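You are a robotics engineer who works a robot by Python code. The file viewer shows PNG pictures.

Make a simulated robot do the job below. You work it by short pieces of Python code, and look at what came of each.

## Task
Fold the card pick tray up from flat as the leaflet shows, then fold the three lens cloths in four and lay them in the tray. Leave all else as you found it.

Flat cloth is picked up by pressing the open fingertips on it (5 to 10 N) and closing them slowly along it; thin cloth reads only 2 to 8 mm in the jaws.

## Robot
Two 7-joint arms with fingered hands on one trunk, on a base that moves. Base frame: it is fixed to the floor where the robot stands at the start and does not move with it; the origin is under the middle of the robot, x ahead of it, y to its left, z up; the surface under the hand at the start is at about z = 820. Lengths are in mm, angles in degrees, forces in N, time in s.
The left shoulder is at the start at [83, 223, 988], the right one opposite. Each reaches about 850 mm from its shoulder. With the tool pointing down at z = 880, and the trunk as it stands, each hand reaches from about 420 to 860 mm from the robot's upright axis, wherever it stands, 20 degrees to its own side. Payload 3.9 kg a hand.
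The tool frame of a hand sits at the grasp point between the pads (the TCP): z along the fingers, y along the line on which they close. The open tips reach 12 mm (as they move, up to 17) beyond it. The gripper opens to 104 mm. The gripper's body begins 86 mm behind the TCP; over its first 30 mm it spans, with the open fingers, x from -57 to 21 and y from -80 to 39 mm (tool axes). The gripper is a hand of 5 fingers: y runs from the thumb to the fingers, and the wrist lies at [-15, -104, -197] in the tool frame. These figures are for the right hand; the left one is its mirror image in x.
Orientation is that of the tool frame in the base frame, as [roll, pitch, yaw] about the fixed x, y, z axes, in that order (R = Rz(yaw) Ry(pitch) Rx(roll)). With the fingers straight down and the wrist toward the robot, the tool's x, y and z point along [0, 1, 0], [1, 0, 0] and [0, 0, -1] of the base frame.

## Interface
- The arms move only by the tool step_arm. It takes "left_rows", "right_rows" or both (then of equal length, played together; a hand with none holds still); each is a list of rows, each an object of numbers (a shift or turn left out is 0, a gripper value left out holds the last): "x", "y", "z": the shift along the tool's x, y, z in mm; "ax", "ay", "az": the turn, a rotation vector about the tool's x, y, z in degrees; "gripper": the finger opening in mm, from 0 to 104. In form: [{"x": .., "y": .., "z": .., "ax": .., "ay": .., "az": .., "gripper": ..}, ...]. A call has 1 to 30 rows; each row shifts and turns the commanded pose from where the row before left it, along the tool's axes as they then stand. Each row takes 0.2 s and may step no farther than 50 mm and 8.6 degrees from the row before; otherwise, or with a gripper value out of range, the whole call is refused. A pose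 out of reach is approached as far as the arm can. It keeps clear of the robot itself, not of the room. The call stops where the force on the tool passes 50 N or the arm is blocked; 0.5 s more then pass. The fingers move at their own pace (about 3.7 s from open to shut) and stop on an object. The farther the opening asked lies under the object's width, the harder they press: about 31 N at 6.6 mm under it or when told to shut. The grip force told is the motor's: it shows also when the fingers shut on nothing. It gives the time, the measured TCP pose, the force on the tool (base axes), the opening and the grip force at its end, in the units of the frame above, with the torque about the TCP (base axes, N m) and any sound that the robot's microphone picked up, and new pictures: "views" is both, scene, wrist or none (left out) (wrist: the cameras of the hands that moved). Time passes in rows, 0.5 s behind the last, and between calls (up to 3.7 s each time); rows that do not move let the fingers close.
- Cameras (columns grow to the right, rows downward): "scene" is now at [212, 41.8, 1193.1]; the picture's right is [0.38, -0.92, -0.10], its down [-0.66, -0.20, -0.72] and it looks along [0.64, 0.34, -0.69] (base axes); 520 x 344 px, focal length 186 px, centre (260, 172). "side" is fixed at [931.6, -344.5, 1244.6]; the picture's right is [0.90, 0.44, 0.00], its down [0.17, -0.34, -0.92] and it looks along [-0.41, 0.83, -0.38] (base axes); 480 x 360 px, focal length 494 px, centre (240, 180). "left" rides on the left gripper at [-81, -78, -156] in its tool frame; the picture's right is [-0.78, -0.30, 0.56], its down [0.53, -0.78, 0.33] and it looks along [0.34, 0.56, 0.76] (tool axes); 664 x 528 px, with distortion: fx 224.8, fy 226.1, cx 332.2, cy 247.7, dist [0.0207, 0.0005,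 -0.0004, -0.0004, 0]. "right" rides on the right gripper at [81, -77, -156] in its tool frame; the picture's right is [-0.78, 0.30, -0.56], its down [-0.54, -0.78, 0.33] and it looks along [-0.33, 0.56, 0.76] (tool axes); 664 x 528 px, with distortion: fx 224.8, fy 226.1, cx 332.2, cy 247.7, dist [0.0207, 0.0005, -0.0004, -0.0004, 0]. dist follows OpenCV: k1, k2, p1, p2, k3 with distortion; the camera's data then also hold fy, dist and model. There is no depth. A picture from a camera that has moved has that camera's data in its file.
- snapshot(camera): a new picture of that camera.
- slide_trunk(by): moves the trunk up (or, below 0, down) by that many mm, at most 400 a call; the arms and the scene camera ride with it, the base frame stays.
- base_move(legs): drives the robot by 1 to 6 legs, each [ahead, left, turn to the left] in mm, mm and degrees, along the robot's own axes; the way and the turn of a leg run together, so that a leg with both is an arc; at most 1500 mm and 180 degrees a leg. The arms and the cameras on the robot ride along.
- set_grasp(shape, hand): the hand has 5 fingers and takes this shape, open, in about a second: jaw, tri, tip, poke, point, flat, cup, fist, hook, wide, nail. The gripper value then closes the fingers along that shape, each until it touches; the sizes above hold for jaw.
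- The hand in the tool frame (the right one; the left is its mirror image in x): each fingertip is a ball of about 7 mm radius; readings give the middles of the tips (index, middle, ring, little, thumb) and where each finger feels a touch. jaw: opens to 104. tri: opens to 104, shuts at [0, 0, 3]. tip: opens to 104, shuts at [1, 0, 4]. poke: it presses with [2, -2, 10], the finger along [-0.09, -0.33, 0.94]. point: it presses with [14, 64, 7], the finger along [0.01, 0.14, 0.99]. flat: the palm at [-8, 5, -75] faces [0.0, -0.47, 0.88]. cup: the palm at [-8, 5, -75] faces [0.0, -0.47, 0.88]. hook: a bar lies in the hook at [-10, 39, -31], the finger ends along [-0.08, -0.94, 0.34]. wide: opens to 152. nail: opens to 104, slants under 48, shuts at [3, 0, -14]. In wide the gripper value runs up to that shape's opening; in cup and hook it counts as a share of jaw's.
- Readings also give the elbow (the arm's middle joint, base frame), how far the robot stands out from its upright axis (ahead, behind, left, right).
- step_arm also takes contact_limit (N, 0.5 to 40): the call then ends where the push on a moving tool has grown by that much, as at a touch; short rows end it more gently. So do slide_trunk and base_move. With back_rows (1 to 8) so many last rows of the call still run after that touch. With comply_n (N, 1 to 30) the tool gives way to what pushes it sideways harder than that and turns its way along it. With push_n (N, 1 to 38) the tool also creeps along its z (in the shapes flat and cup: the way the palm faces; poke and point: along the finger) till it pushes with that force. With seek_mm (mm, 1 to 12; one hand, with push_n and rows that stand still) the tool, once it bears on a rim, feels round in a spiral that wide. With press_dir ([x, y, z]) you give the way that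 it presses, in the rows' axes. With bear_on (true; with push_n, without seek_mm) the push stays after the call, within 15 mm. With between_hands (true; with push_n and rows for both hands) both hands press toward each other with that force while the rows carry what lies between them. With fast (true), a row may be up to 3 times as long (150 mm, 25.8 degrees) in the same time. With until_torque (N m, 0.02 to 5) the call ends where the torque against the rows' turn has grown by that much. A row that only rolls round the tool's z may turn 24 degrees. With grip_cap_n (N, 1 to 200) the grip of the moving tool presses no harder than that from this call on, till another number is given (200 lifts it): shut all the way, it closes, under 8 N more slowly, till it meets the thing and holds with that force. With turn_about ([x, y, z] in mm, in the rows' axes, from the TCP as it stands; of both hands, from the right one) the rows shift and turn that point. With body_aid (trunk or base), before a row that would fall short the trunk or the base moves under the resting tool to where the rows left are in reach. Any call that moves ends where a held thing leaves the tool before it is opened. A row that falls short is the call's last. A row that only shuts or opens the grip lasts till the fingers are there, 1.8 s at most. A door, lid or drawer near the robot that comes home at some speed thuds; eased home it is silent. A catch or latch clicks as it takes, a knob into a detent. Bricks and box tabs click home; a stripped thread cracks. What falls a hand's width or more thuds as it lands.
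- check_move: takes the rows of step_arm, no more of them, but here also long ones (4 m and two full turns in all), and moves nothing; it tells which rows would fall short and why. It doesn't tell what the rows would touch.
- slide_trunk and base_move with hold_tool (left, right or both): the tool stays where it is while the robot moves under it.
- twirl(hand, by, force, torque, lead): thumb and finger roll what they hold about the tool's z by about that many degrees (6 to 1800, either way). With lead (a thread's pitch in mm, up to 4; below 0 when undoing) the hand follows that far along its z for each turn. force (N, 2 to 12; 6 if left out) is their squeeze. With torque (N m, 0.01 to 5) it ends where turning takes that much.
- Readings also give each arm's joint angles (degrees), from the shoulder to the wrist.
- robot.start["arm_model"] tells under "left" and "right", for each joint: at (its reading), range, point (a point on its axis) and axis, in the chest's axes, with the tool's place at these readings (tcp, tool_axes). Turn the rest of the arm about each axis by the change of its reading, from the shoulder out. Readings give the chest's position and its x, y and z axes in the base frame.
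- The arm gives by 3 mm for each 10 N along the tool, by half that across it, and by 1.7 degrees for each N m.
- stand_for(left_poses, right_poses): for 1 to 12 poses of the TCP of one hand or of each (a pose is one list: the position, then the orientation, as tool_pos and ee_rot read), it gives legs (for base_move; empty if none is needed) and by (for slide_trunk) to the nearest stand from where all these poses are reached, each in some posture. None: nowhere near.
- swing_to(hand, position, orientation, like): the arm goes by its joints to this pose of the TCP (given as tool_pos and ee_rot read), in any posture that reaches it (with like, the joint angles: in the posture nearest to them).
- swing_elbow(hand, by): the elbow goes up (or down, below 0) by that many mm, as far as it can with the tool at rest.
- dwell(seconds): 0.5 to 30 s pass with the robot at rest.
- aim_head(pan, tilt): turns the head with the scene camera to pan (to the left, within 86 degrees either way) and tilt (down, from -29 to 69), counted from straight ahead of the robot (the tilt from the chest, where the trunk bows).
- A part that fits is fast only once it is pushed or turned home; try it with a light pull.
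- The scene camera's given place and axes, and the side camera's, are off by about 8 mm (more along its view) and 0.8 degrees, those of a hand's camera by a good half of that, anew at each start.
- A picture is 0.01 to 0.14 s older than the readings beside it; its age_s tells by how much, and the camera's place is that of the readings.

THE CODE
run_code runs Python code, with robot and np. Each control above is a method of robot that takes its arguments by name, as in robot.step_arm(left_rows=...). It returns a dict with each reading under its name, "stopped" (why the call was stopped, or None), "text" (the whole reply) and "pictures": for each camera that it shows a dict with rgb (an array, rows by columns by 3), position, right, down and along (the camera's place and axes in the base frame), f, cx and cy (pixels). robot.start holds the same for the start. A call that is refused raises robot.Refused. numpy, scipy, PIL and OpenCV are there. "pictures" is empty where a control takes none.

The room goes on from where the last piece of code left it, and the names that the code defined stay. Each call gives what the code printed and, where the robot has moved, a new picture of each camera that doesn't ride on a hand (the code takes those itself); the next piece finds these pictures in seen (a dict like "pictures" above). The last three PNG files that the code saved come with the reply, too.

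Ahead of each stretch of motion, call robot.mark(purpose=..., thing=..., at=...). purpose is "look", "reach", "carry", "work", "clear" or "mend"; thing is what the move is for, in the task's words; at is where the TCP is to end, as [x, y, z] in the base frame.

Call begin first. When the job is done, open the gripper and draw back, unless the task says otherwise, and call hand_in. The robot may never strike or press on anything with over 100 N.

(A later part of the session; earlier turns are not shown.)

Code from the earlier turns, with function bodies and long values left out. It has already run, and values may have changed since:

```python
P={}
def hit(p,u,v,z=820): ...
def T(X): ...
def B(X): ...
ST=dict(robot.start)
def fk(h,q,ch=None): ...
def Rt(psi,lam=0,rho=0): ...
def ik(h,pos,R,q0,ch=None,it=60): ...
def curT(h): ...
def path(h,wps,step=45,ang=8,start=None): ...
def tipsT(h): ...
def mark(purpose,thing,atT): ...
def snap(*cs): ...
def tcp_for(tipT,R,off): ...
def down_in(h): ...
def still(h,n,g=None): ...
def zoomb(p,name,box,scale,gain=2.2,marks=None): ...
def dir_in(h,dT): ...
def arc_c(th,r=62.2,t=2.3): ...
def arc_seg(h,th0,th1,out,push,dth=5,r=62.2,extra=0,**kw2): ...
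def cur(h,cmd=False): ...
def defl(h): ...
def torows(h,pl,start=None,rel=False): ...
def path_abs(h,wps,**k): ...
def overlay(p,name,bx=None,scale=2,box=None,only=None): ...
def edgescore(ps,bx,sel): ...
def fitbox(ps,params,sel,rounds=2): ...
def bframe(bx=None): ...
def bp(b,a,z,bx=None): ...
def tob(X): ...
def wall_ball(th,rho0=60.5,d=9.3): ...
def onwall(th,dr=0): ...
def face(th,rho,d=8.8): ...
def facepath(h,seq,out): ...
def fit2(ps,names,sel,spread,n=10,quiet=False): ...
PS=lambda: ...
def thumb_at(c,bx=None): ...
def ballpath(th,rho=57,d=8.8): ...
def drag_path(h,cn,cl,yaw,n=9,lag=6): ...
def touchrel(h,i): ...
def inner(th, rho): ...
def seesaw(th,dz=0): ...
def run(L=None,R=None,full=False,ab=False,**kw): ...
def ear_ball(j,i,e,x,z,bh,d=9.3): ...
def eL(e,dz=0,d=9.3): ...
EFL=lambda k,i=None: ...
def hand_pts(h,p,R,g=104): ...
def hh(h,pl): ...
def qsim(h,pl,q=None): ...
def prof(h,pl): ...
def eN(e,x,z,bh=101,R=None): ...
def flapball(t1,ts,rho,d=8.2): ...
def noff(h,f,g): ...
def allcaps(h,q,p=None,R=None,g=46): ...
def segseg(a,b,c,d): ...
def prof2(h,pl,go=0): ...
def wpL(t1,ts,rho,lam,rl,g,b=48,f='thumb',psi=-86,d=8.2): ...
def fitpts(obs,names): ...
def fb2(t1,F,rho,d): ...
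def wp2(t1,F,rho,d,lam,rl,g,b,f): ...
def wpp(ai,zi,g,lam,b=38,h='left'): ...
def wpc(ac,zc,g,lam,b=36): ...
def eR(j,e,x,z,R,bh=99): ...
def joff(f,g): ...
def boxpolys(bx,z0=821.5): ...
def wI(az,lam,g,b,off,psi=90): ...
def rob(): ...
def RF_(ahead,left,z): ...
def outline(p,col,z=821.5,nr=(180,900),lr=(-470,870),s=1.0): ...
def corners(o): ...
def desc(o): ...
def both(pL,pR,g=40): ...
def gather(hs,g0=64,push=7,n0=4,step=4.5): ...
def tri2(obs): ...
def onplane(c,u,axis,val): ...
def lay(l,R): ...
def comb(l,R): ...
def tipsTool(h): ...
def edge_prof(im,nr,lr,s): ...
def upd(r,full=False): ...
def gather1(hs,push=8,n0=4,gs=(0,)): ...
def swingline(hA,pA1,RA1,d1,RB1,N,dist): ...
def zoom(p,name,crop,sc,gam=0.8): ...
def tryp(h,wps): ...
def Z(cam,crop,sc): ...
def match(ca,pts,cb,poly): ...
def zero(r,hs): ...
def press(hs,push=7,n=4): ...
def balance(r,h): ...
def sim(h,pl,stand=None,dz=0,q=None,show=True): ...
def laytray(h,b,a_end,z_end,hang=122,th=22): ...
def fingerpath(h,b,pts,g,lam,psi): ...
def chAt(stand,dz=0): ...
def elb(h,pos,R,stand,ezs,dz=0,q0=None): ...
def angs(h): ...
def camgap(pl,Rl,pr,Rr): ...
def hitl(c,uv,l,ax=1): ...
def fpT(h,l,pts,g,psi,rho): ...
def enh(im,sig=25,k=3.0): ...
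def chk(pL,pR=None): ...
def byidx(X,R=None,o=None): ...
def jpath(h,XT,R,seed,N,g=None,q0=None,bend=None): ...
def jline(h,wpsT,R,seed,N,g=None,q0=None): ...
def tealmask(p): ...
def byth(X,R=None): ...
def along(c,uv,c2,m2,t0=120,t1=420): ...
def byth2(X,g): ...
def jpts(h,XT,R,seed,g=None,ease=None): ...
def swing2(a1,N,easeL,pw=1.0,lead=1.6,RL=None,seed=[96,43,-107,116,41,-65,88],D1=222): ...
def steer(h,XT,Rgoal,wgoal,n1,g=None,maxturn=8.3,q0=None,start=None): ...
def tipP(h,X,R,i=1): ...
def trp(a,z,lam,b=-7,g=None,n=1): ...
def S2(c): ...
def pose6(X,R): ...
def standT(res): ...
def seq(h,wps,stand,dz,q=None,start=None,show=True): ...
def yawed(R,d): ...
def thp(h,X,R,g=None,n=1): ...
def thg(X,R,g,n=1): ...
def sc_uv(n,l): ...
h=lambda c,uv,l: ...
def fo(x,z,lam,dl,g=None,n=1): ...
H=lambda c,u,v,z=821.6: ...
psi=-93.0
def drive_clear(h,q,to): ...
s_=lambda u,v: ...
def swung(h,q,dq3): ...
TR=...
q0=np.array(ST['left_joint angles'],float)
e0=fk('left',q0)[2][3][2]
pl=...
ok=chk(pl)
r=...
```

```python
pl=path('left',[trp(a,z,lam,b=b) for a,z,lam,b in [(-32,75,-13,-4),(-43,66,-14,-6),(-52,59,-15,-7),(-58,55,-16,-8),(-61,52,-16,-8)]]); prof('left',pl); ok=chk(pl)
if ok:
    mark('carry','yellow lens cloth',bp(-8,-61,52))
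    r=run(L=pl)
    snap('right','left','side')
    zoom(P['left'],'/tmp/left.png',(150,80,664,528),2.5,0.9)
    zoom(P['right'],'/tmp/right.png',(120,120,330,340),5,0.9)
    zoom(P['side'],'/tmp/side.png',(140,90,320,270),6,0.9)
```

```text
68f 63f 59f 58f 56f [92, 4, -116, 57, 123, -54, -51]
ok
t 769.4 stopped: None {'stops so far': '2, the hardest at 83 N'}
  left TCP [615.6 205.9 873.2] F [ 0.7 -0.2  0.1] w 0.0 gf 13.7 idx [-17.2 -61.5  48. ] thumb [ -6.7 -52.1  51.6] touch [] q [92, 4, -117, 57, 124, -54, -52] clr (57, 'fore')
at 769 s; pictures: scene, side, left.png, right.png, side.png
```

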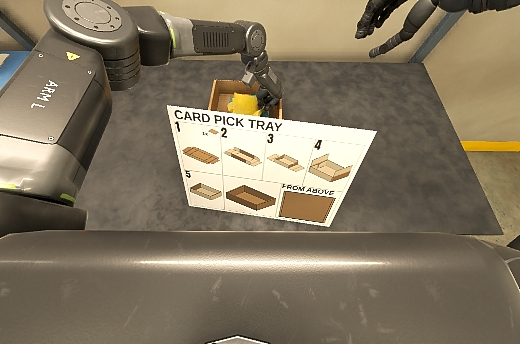

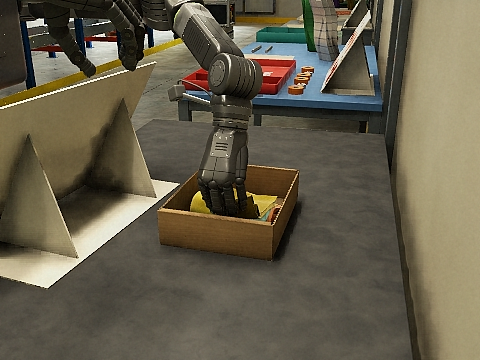

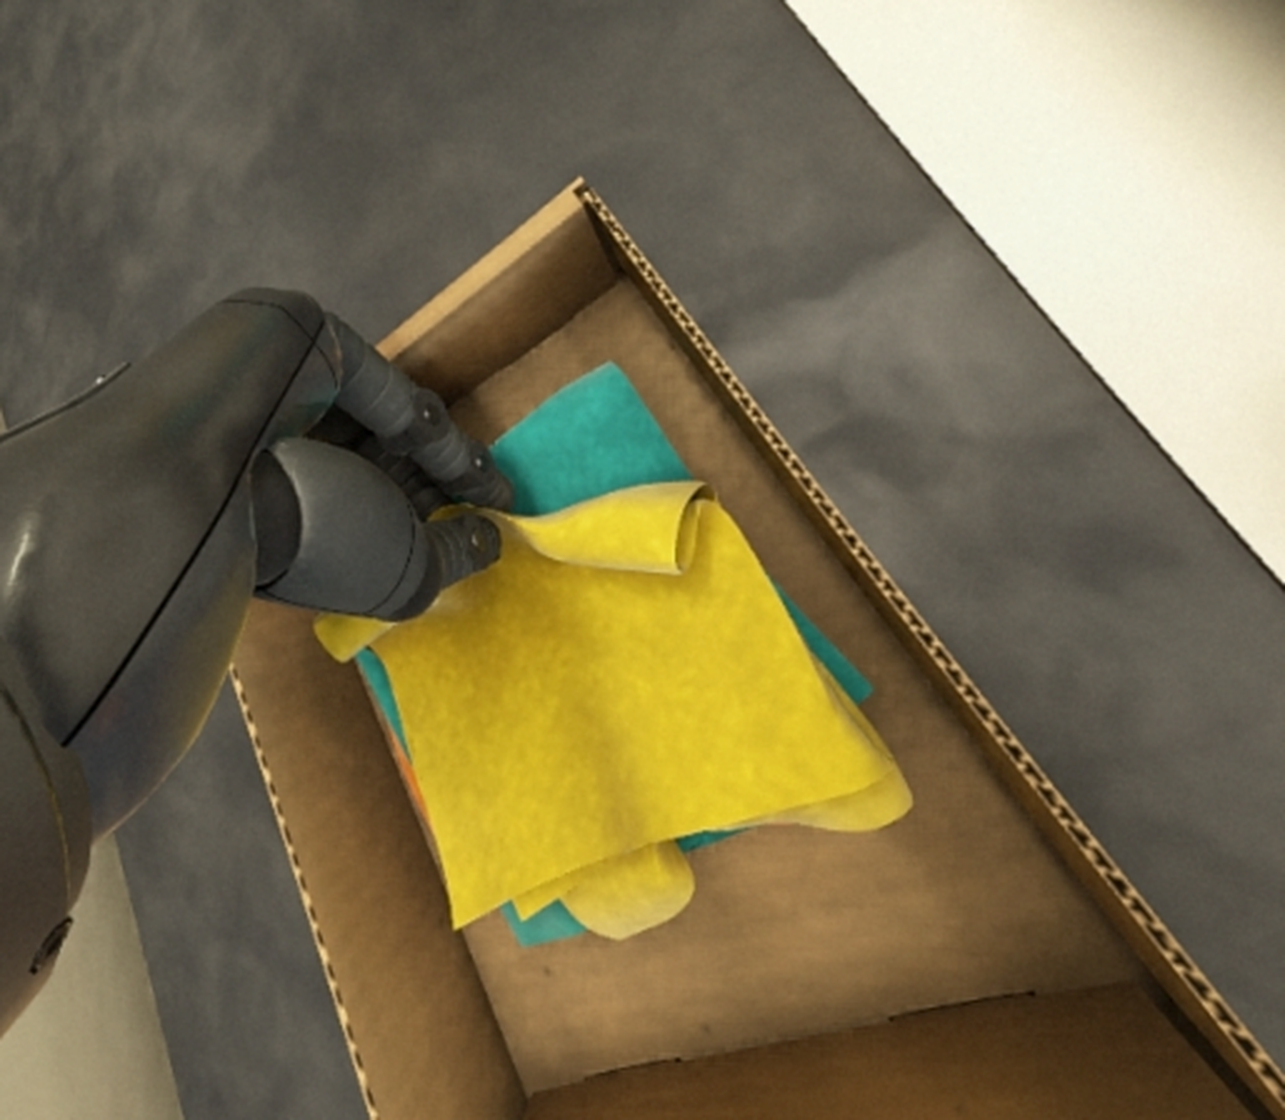

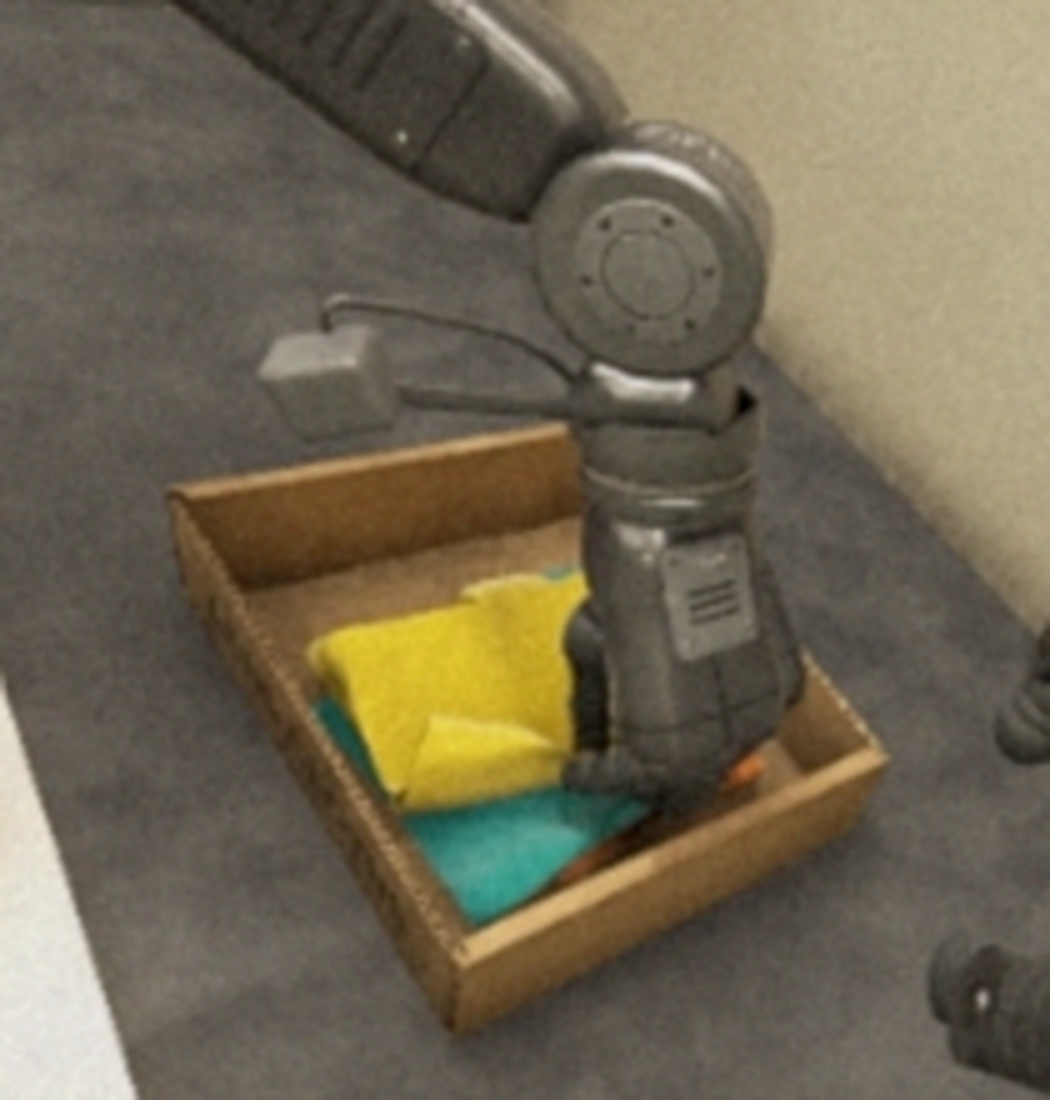

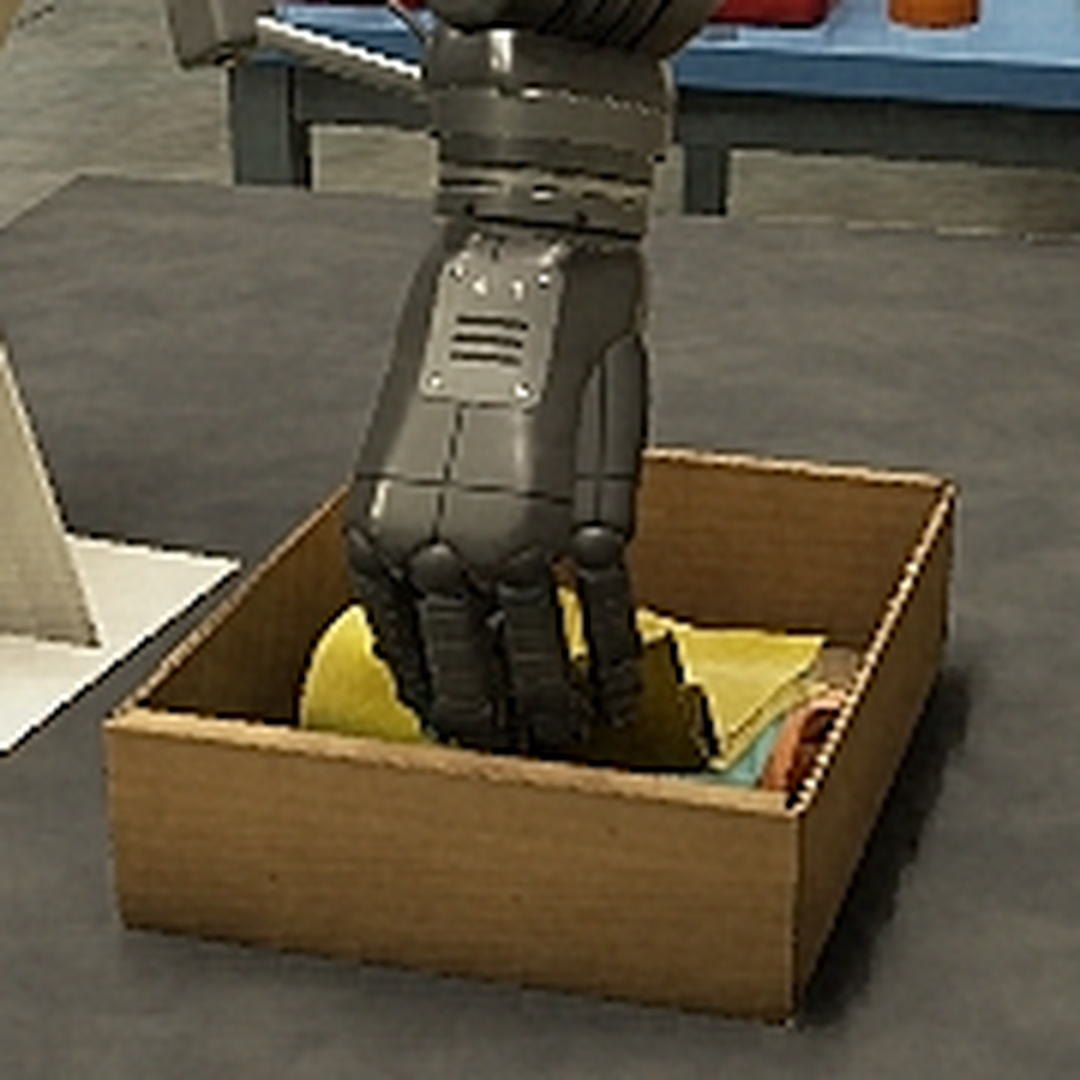

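```python
zoom(P['left'],'/tmp/left.png',(315,370,535,480),6,1.3)
zoom(P['right'],'/tmp/right.png',(175,222,245,285),16,1.3)
snap('scene'); zoom(P['scene'],'/tmp/s.png',(205,75,290,125),14,1.3)
a_=Z('left',(150,80),2.5); b_=Z('right',(120,120),5); s_=Z('side',(140,90),6)
for nm,o in [('tab tip',[a_(620,940),b_(520,574)]),('tab near',[a_(692,895),b_(468,590)]),('top far corner',[a_(455,929),s_(824,636)]),('near low corner',[a_(912,800),b_(310,652)]),('roll end',[a_(682,573),b_(432,716)]),('roll bottom',[a_(712,487),b_(405,808)])]:
    X,e=tri2(o); print(nm,tob(X),e)
```

```text
tab tip [27.7 76.5 12.5] [0.6, 0.6]
tab near [-5.8 64.3 25.3] [2.0, 2.0]
top far corner [69.7 50.6 33.8] [0.0, 0.0]
near low corner [-72.8  61.6  15.2] [1.1, 1.1]
roll end [-58.7 -16.8  54.4] [1.4, 1.4]
roll bottom [-75.7 -33.   21.1] [1.9, 1.9]
at 769 s; pictures: left.png, right.png, s.png
```

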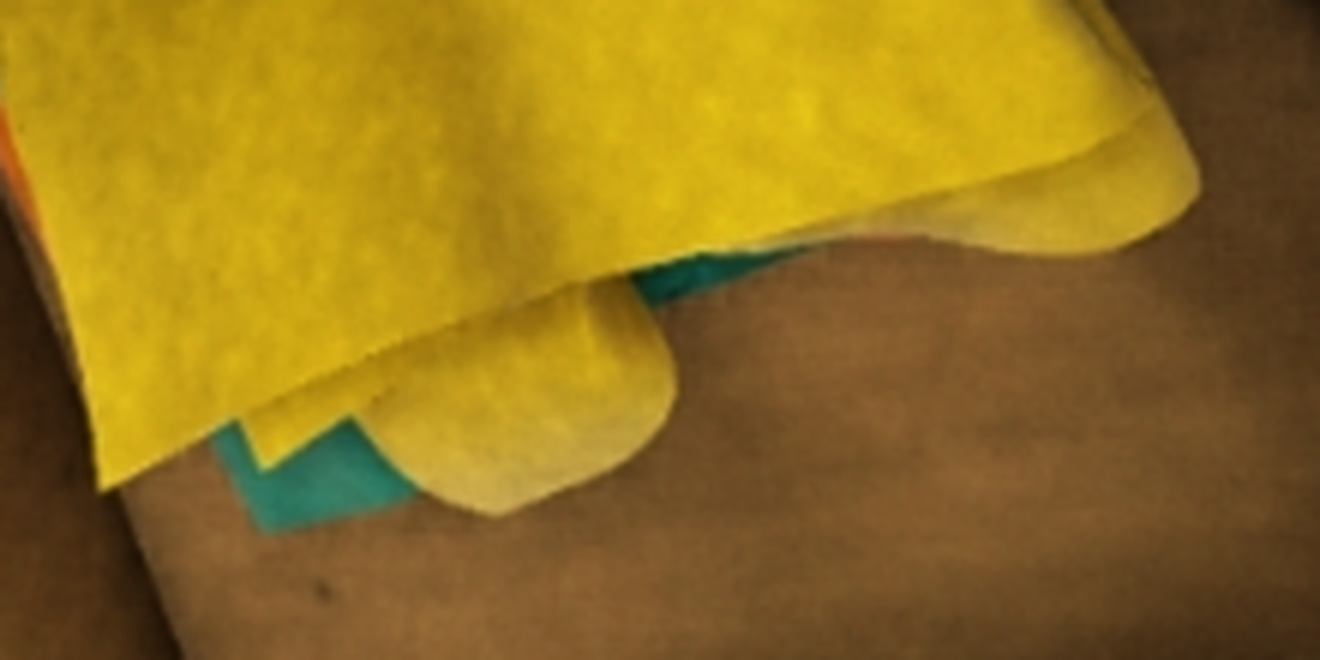

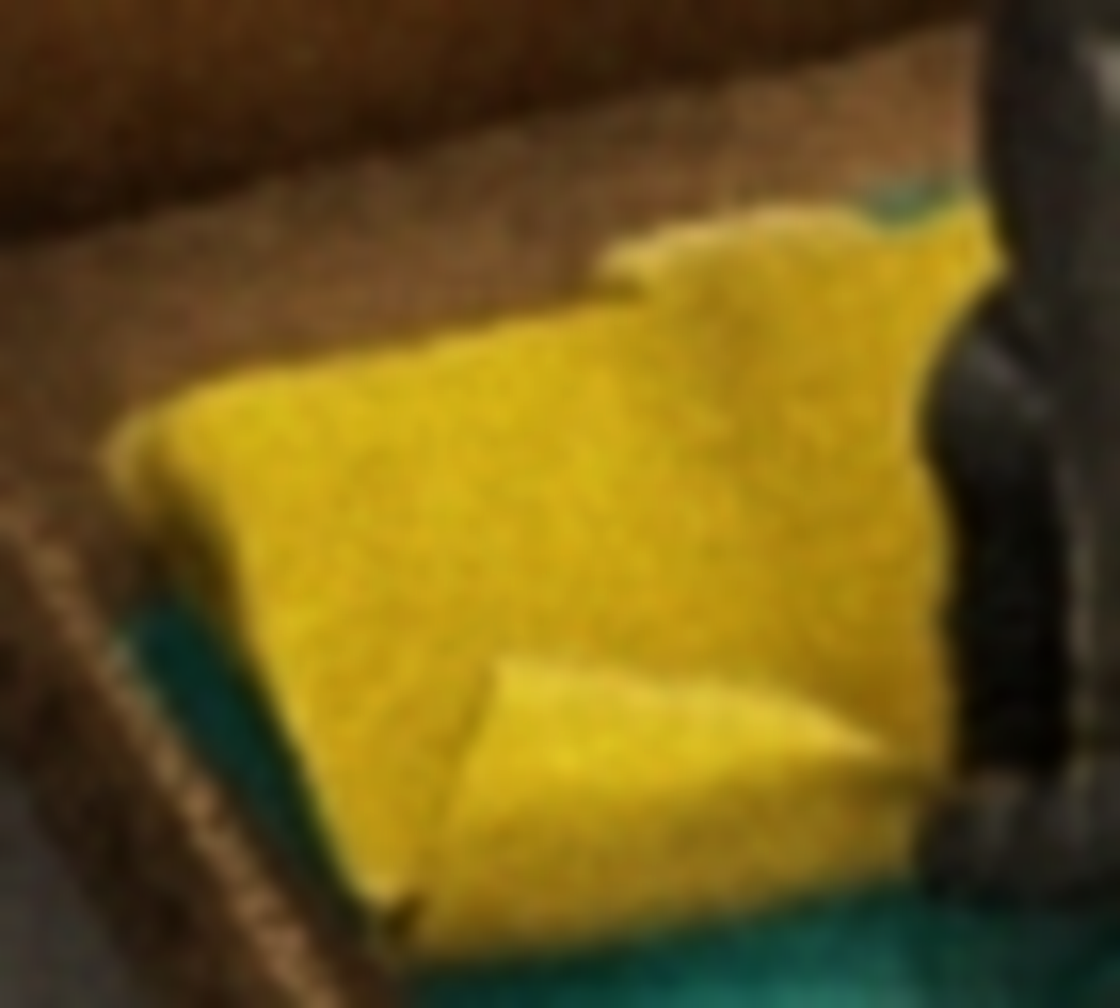

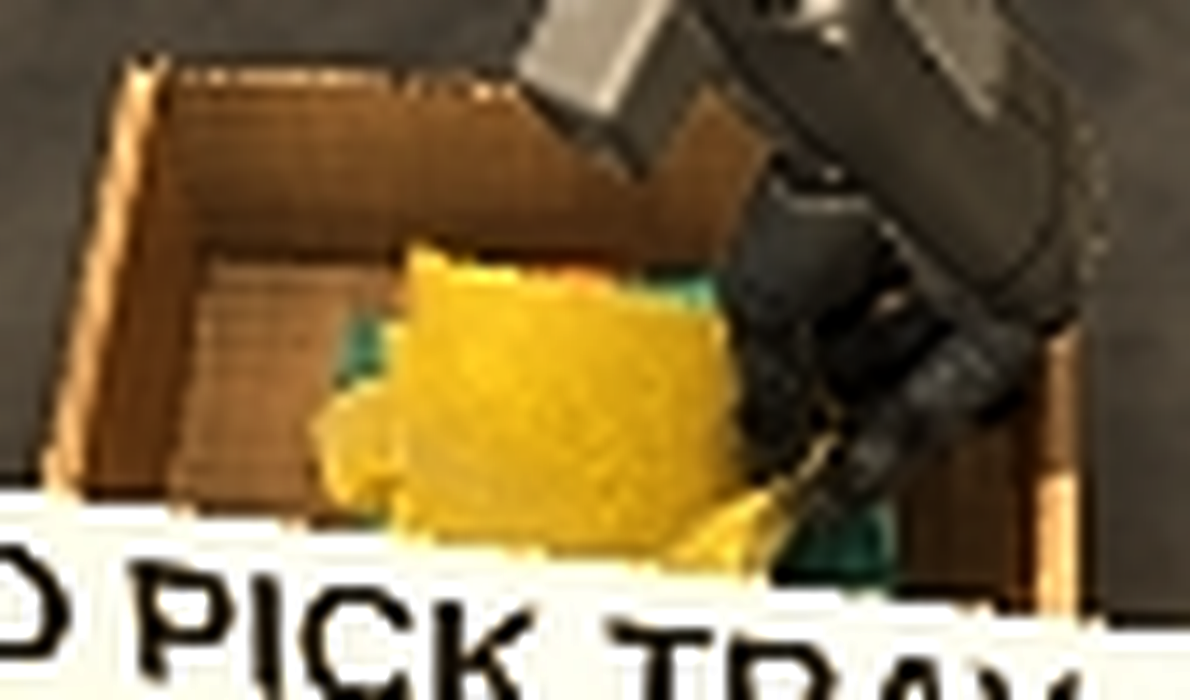

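```python
mark('clear','yellow lens cloth',bp(-8,-66,125))
pl=path('left',[trp(a,z,lam,b=-8,g=g) for a,z,lam,g in [(-60,53,-16,12),(-59,55,-15,17),(-58,58,-14,22),(-59,63,-14,24),(-63,72,-14,24),(-69,85,-14,24),(-71,103,-13,24),(-66,125,-11,24)]]); prof('left',pl); ok=chk(pl)
if ok:
    r=run(L=pl)
    snap('right','left','side','scene')
    zoom(P['left'],'/tmp/left.png',(250,150,664,528),3,1.1)
    zoom(P['right'],'/tmp/right.png',(140,180,310,340),7,1.1)
    zoom(P['side'],'/tmp/side.png',(145,140,315,270),7,1.0)
```

```text
58f 58f 58f 61f 67f 75f 85f 96f [98, 8, -112, 63, 127, -56, -51]
ok
t 771.5 stopped: None {'stops so far': '2, the hardest at 83 N'}
  left TCP [616.2 201.1 946.9] F [ 0.8 -0.7  0.2] w 23.7 gf 0.0 idx [-13.7 -83.  118.1] thumb [ -7.4 -45.2 126.8] touch [] q [98, 8, -112, 63, 127, -56, -51] clr (95, 'fore')
at 772 s; pictures: scene, side, left.png, right.png, side.png
```

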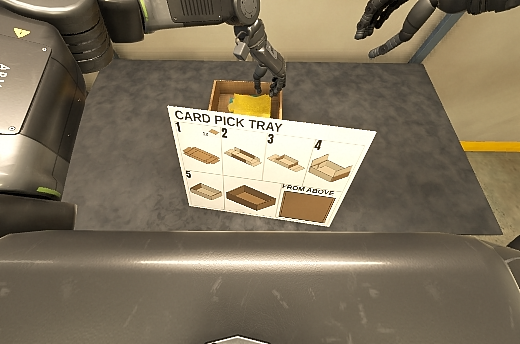

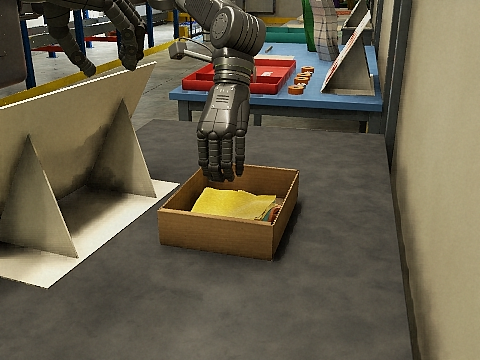

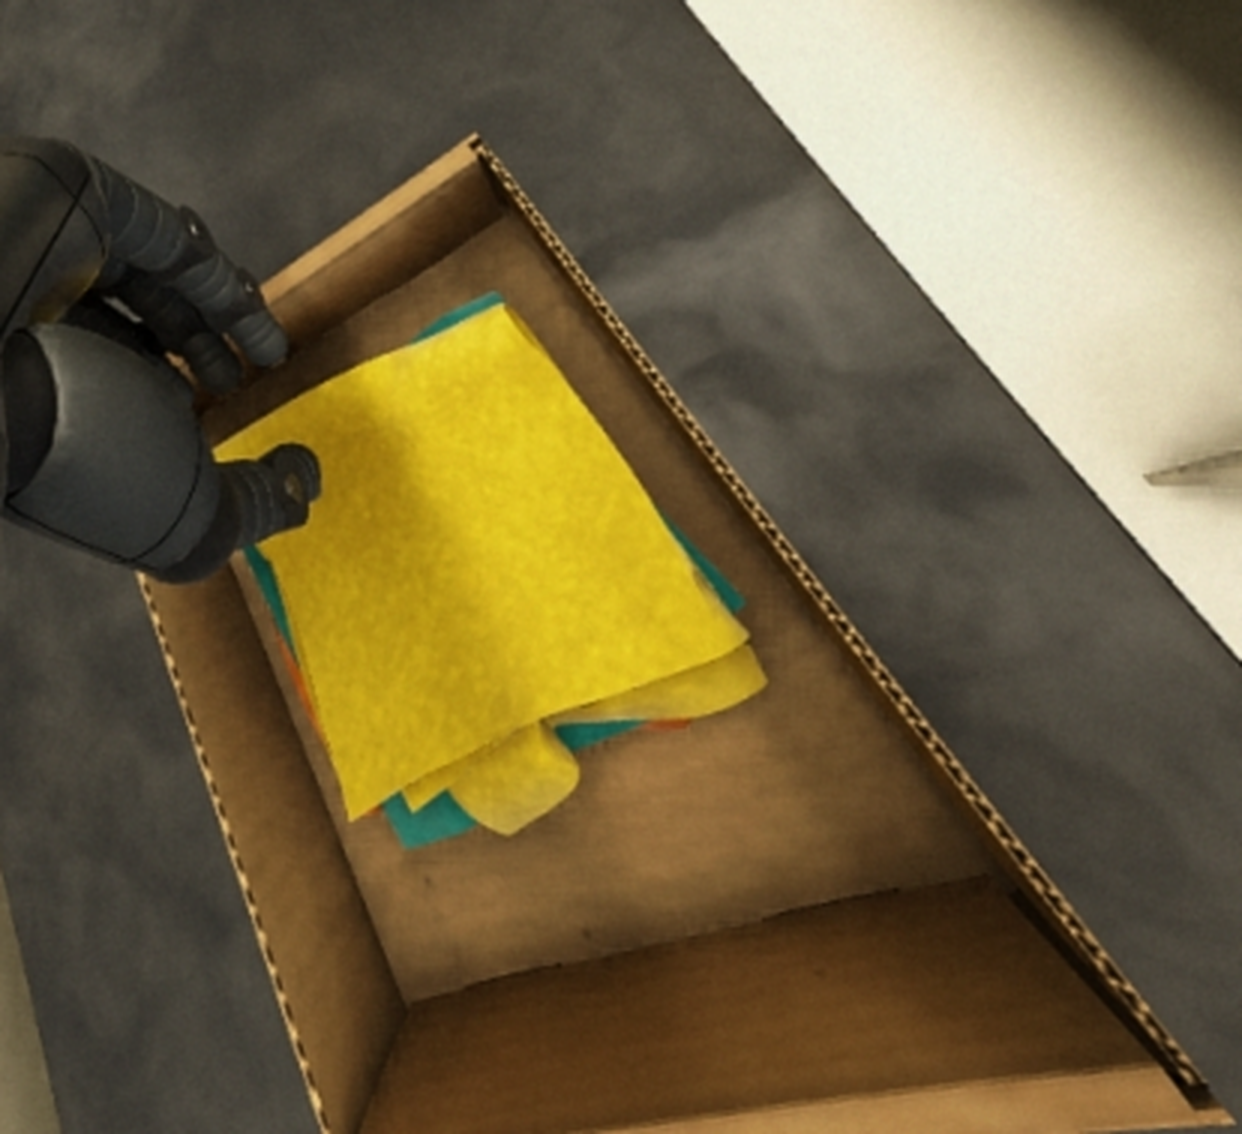

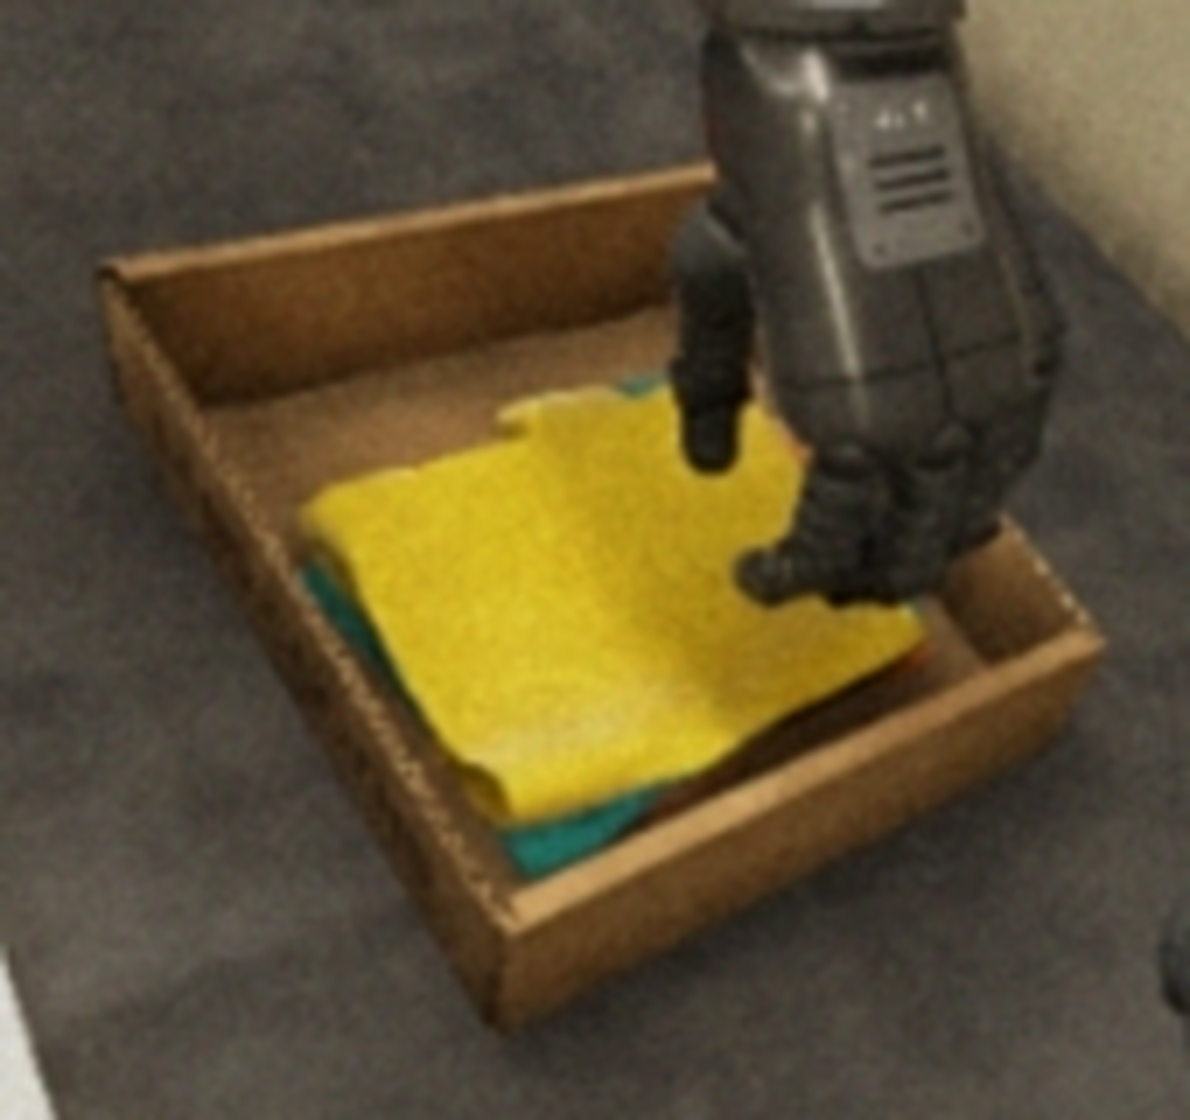

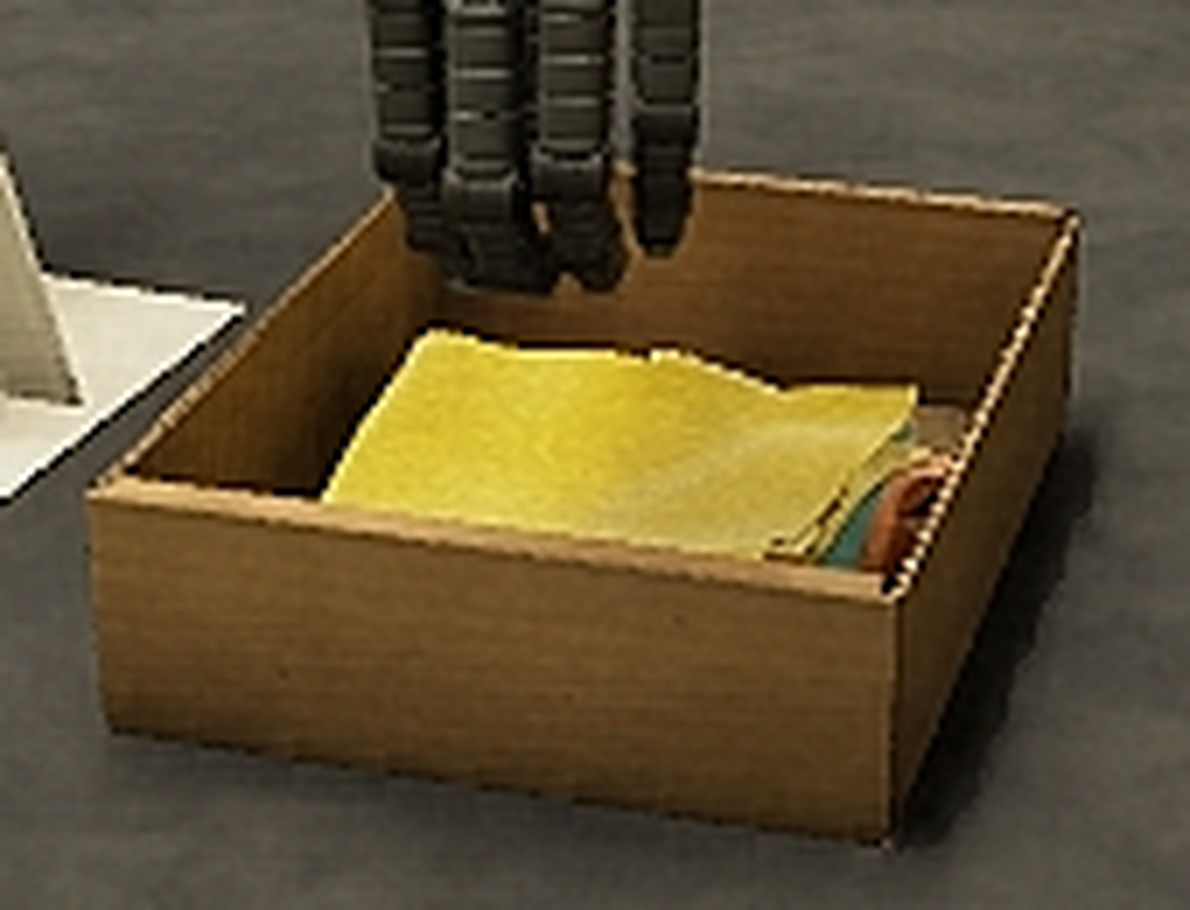

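```python
a_=Z('left',(250,150),3); b_=Z('right',(140,180),7); s_=Z('side',(145,140),7)
PL1=P['left']
for nm,o in [('tab tip',[a_(510,836),b_(585,388)]),('tab near',[a_(579,772),b_(500,415)]),('A',[a_(350,821),s_(918,386)]),('top near corner',[a_(750,636),b_(335,490),s_(430,330)]),('near low corner',[a_(767,682),b_(300,515)]),('ridge near',[a_(503,305),b_(510,815)]),('teal corner',[a_(406,848),b_(660,378)])]:
    X,e=tri2(o); print(nm,tob(X),e)
# prior ray for the tab tip from the earlier left view is gone; intersect at several heights
for z in (5,12,20,28): print(z,tob(T(hit(P['left'],*a_(510,836)[1],821.5+z))),tob(T(hit(P['left'],*a_(412,812)[1],821.5+z+8))),tob(T(hit(P['left'],*a_(475,826)[1],821.5+z))))
zoom(P['left'],'/tmp/left.png',(355,365,515,445),8,1.4)
zoom(P['scene'],'/tmp/s.png',(205,75,290,125),14,1.3)
```

```text
tab tip [25.1 75.4 12.5] [1.2, 1.2]
tab near [-12.3  59.5  29.4] [0.8, 0.8]
A [67.1 51.4 34.8] [0.2, 0.2]
top near corner [-72.5  39.4  39.8] [5.6, 3.3, 2.5]
near low corner [-72.6  58.9   6.9] [1.0, 1.0]
ridge near [-71.7 -78.2  27.1] [0.2, 0.2]
teal corner [53.5 67.1 20. ] [4.5, 4.5]
5 [26.8 78.   5. ] [54.2 60.7 13. ] [37.3 72.5  5. ]
12 [24.  75.7 12. ] [50.7 58.6 20. ] [34.3 70.3 12. ]
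20 [20.8 72.9 20. ] [46.6 56.4 28. ] [30.8 67.7 20. ]
28 [17.6 70.2 28. ] [42.6 54.1 36. ] [27.3 65.1 28. ]
at 772 s; pictures: left.png, s.png
```

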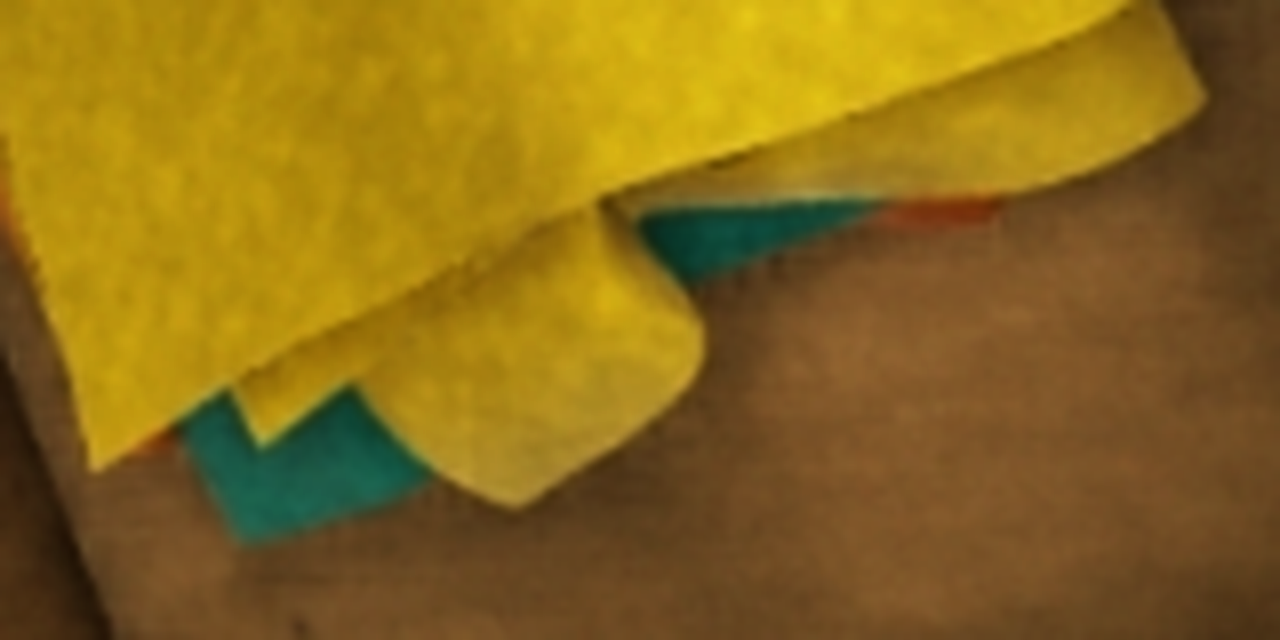

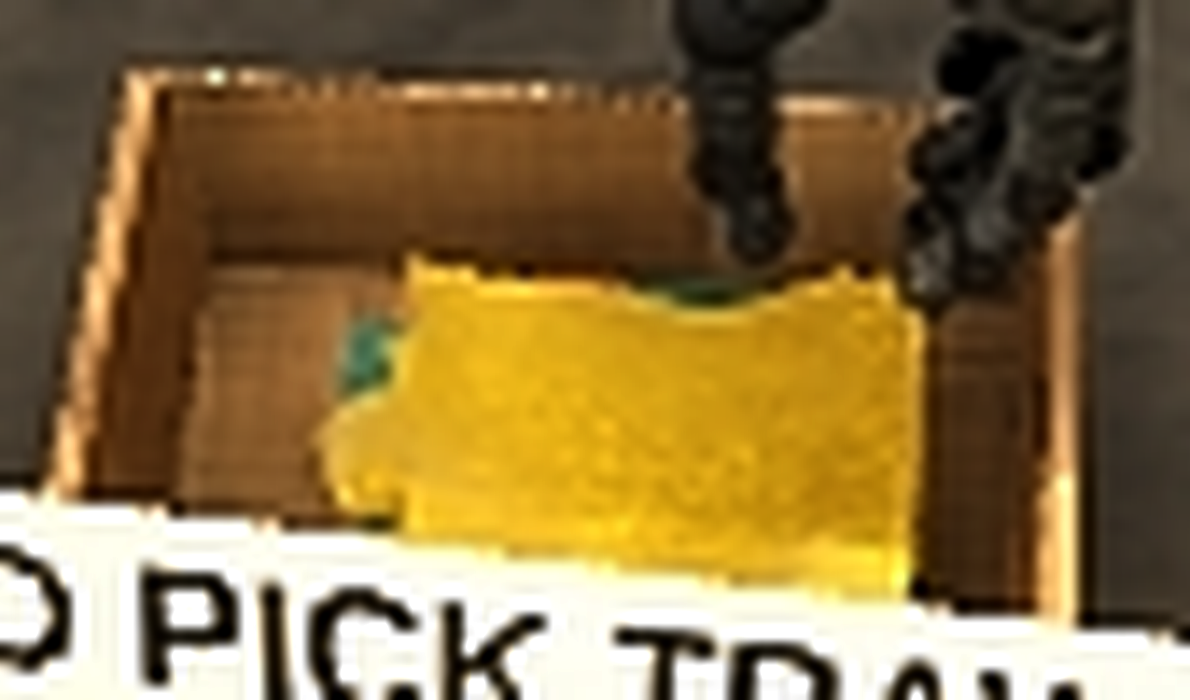

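```python
Rs=Rt(psi,18,0)
pl=path('left',[thg(bp(-15,5,128),Rt(psi,0,0),40,2),thg(bp(-26,52,100),Rt(psi,12,0),56,2),thg(bp(-30,64,64),Rs,60,2)])
prof('left',pl); ok=chk(pl)
pl2=path('left',[thg(bp(-30,61,30),Rs,60),thg(bp(35,62,30),Rs,60)],start=pl[-1][:2]); prof('left',pl+pl2)
if ok:
    mark('mend','yellow lens cloth',T(pl[-1][0]))
    r=run(L=pl)
    snap('right','left','side','scene')
    zoom(P['left'],'/tmp/left.png',(230,190,530,440),4.5,1.1)
    zoom(P['right'],'/tmp/right.png',(140,160,310,320),7,1.1)
    print([tob(x) for x in tipsT('left')])
```

```text
92c 84c 70c 60c 63c 72c [77, 34, -95, 71, 141, -52, -83]
ok
92c 84c 70c 60c 63c 72c 83f 78f 56f [74, 18, -92, 39, 144, -65, -95]
t 773.2 stopped: None {'stops so far': '2, the hardest at 83 N'}
  left TCP [598.9 297.1 898.8] F [1.4 0.5 0.3] w 59.0 gf 0.0 idx [-36.2  -7.2  84.6] thumb [-29.6  64.5  62.1] touch [] q [77, 34, -95, 71, 140, -53, -83] clr (72, 'cam')
[array([-36.2,  -7.2,  84.6]), array([-19. ,  -6.9,  85.1]), array([-2.1, -5.4, 88. ]), array([ 12.5,  -4.8, 100.7]), array([-29.6,  64.5,  62.1])]
at 773 s; pictures: scene, side, left.png, right.png
```

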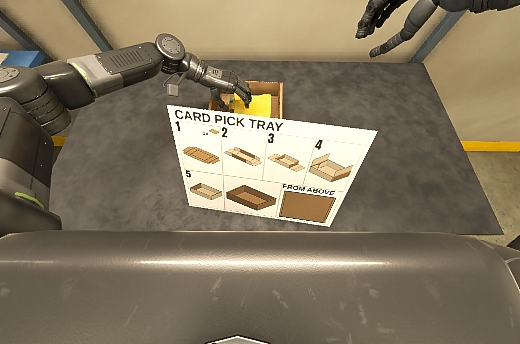

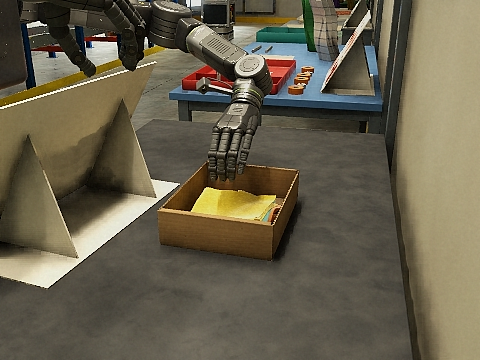

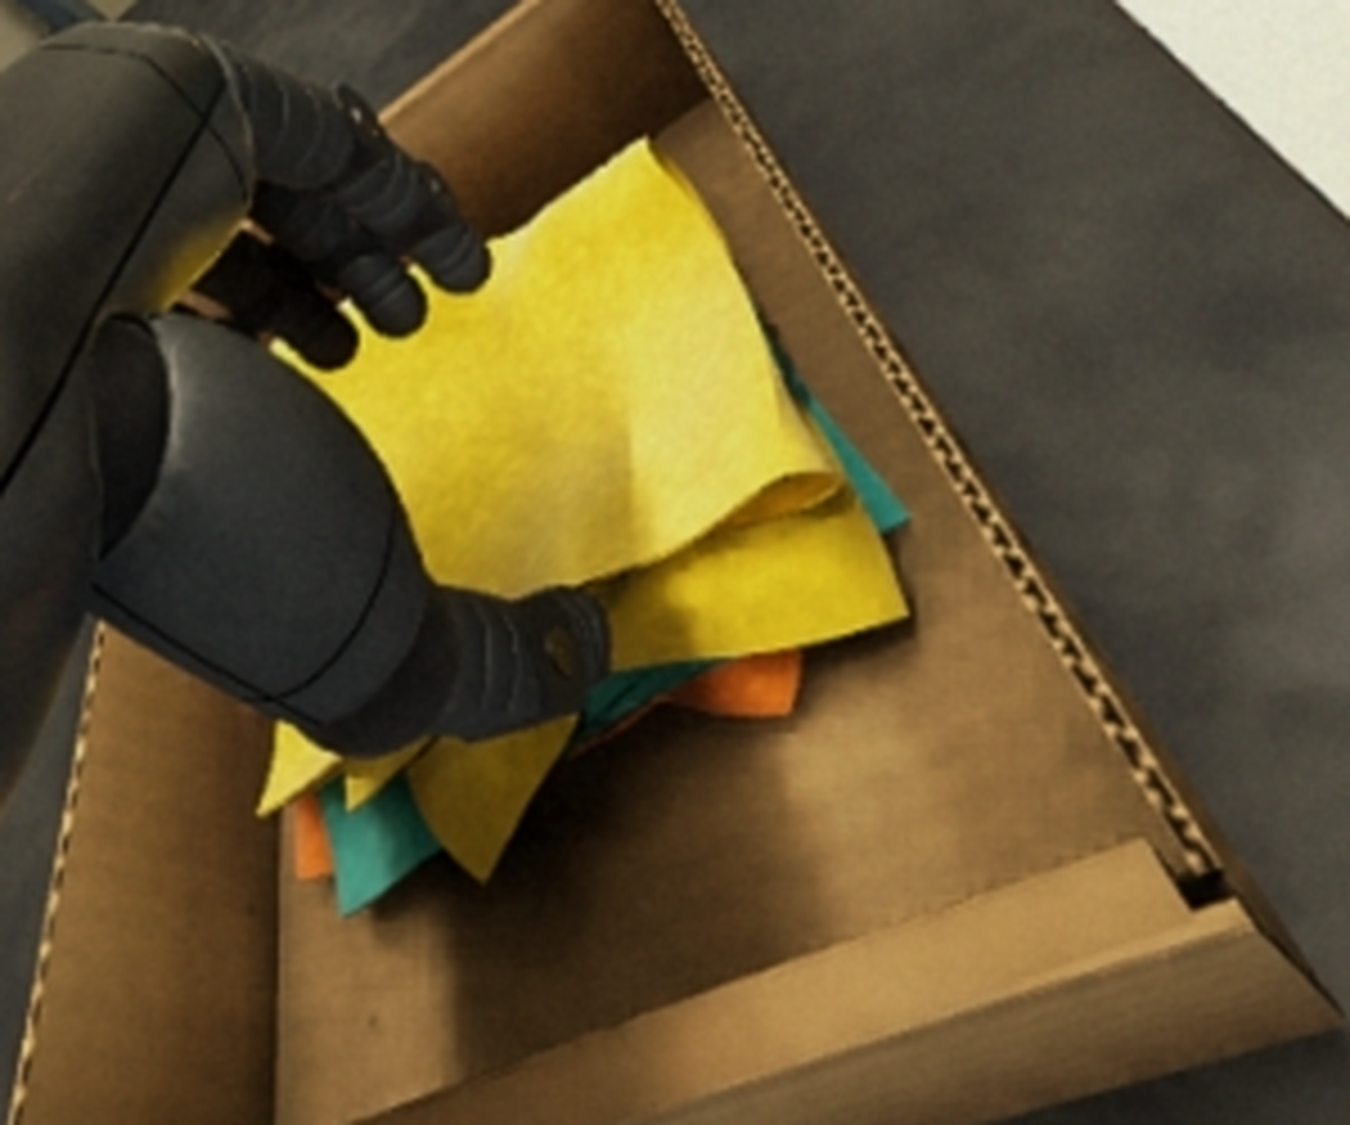

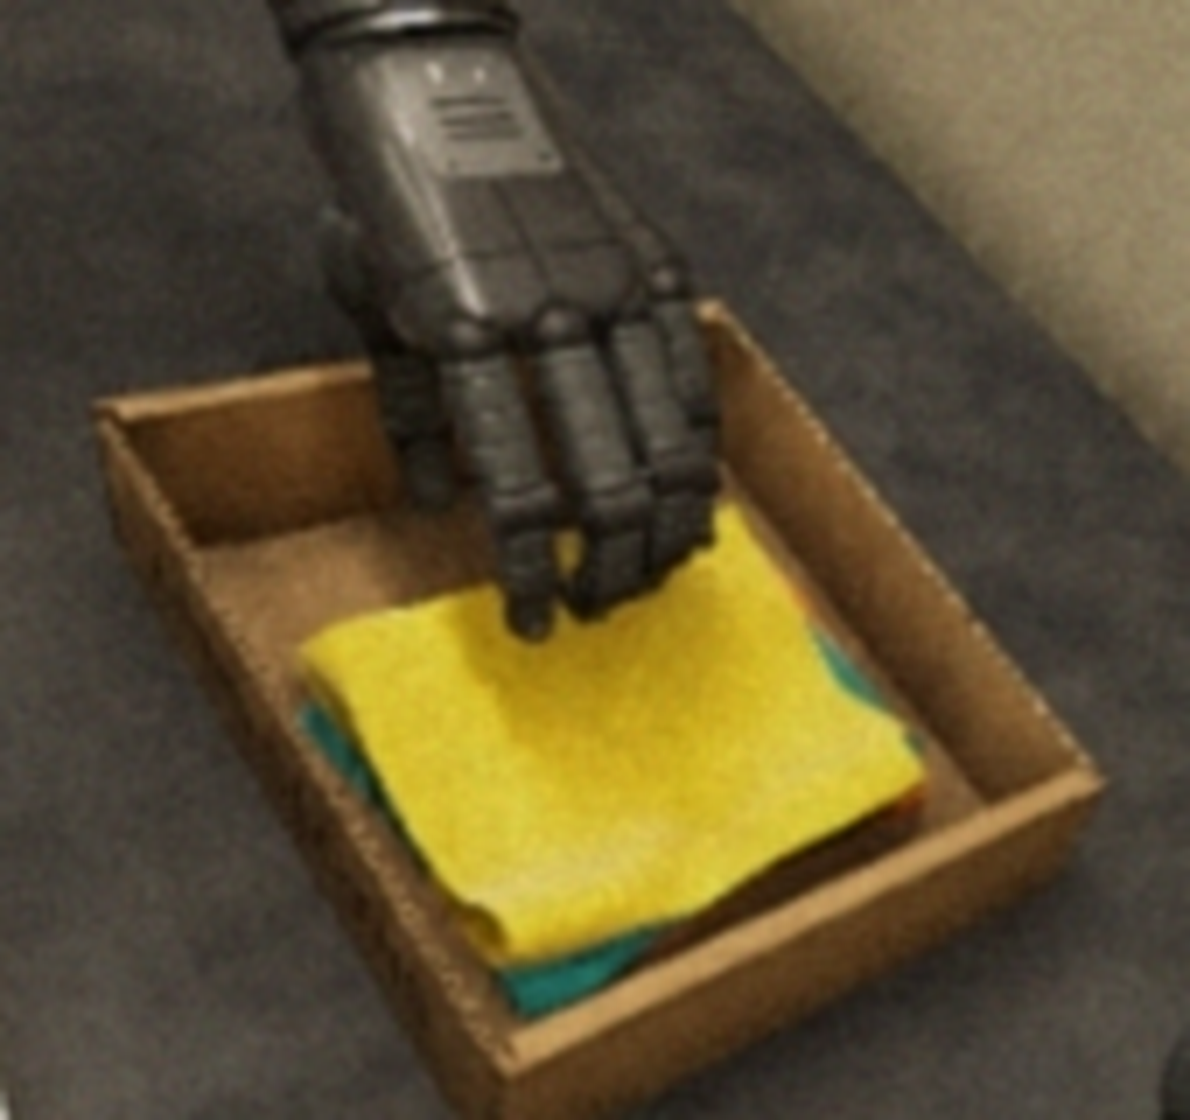

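```python
P['l1']=PL1; a1=Z('l1',(250,150),3); a2=Z('left',(230,190),4.5); a1z=Z('l1',(355,365),8)
for nm,o in [('A',[a1(350,821),a2(258,816)]),('B',[a1(412,812),a2(349,812)]),('C',[a1(510,836),a2(485,885)]),('teal corner',[a1(406,848),a2(341,918)]),('near low',[a1(767,682),a2(909,618)]),('near top',[a1(750,636),a2(845,482)]),('teal near',[a1(745,606),a2(910,521)]),('orange',[a1z(995,226),a2(792,716)]),('tab edge',[a1z(640,432),a2(565,745)])]:
    X,e=tri2(o); print(nm,tob(X),e)
```

```text
A [66.2 50.9 36. ] [0.1, 0.1]
B [45.6 55.9 29.7] [0.1, 0.1]
C [22.2 74.2 16.3] [0.1, 0.1]
teal corner [60.4 68.8 16.6] [0.0, 0.0]
near low [-73.8  58.5   9.8] [0.2, 0.2]
near top [-78.   41.5  30.3] [0.2, 0.2]
teal near [-81.4  39.5   5.2] [0.4, 0.4]
orange [-45.6  64.6   6.9] [0.3, 0.3]
tab edge [-5.8 63.9 31.2] [4.2, 4.2]
at 773 s; pictures: none, as the robot has not moved
```

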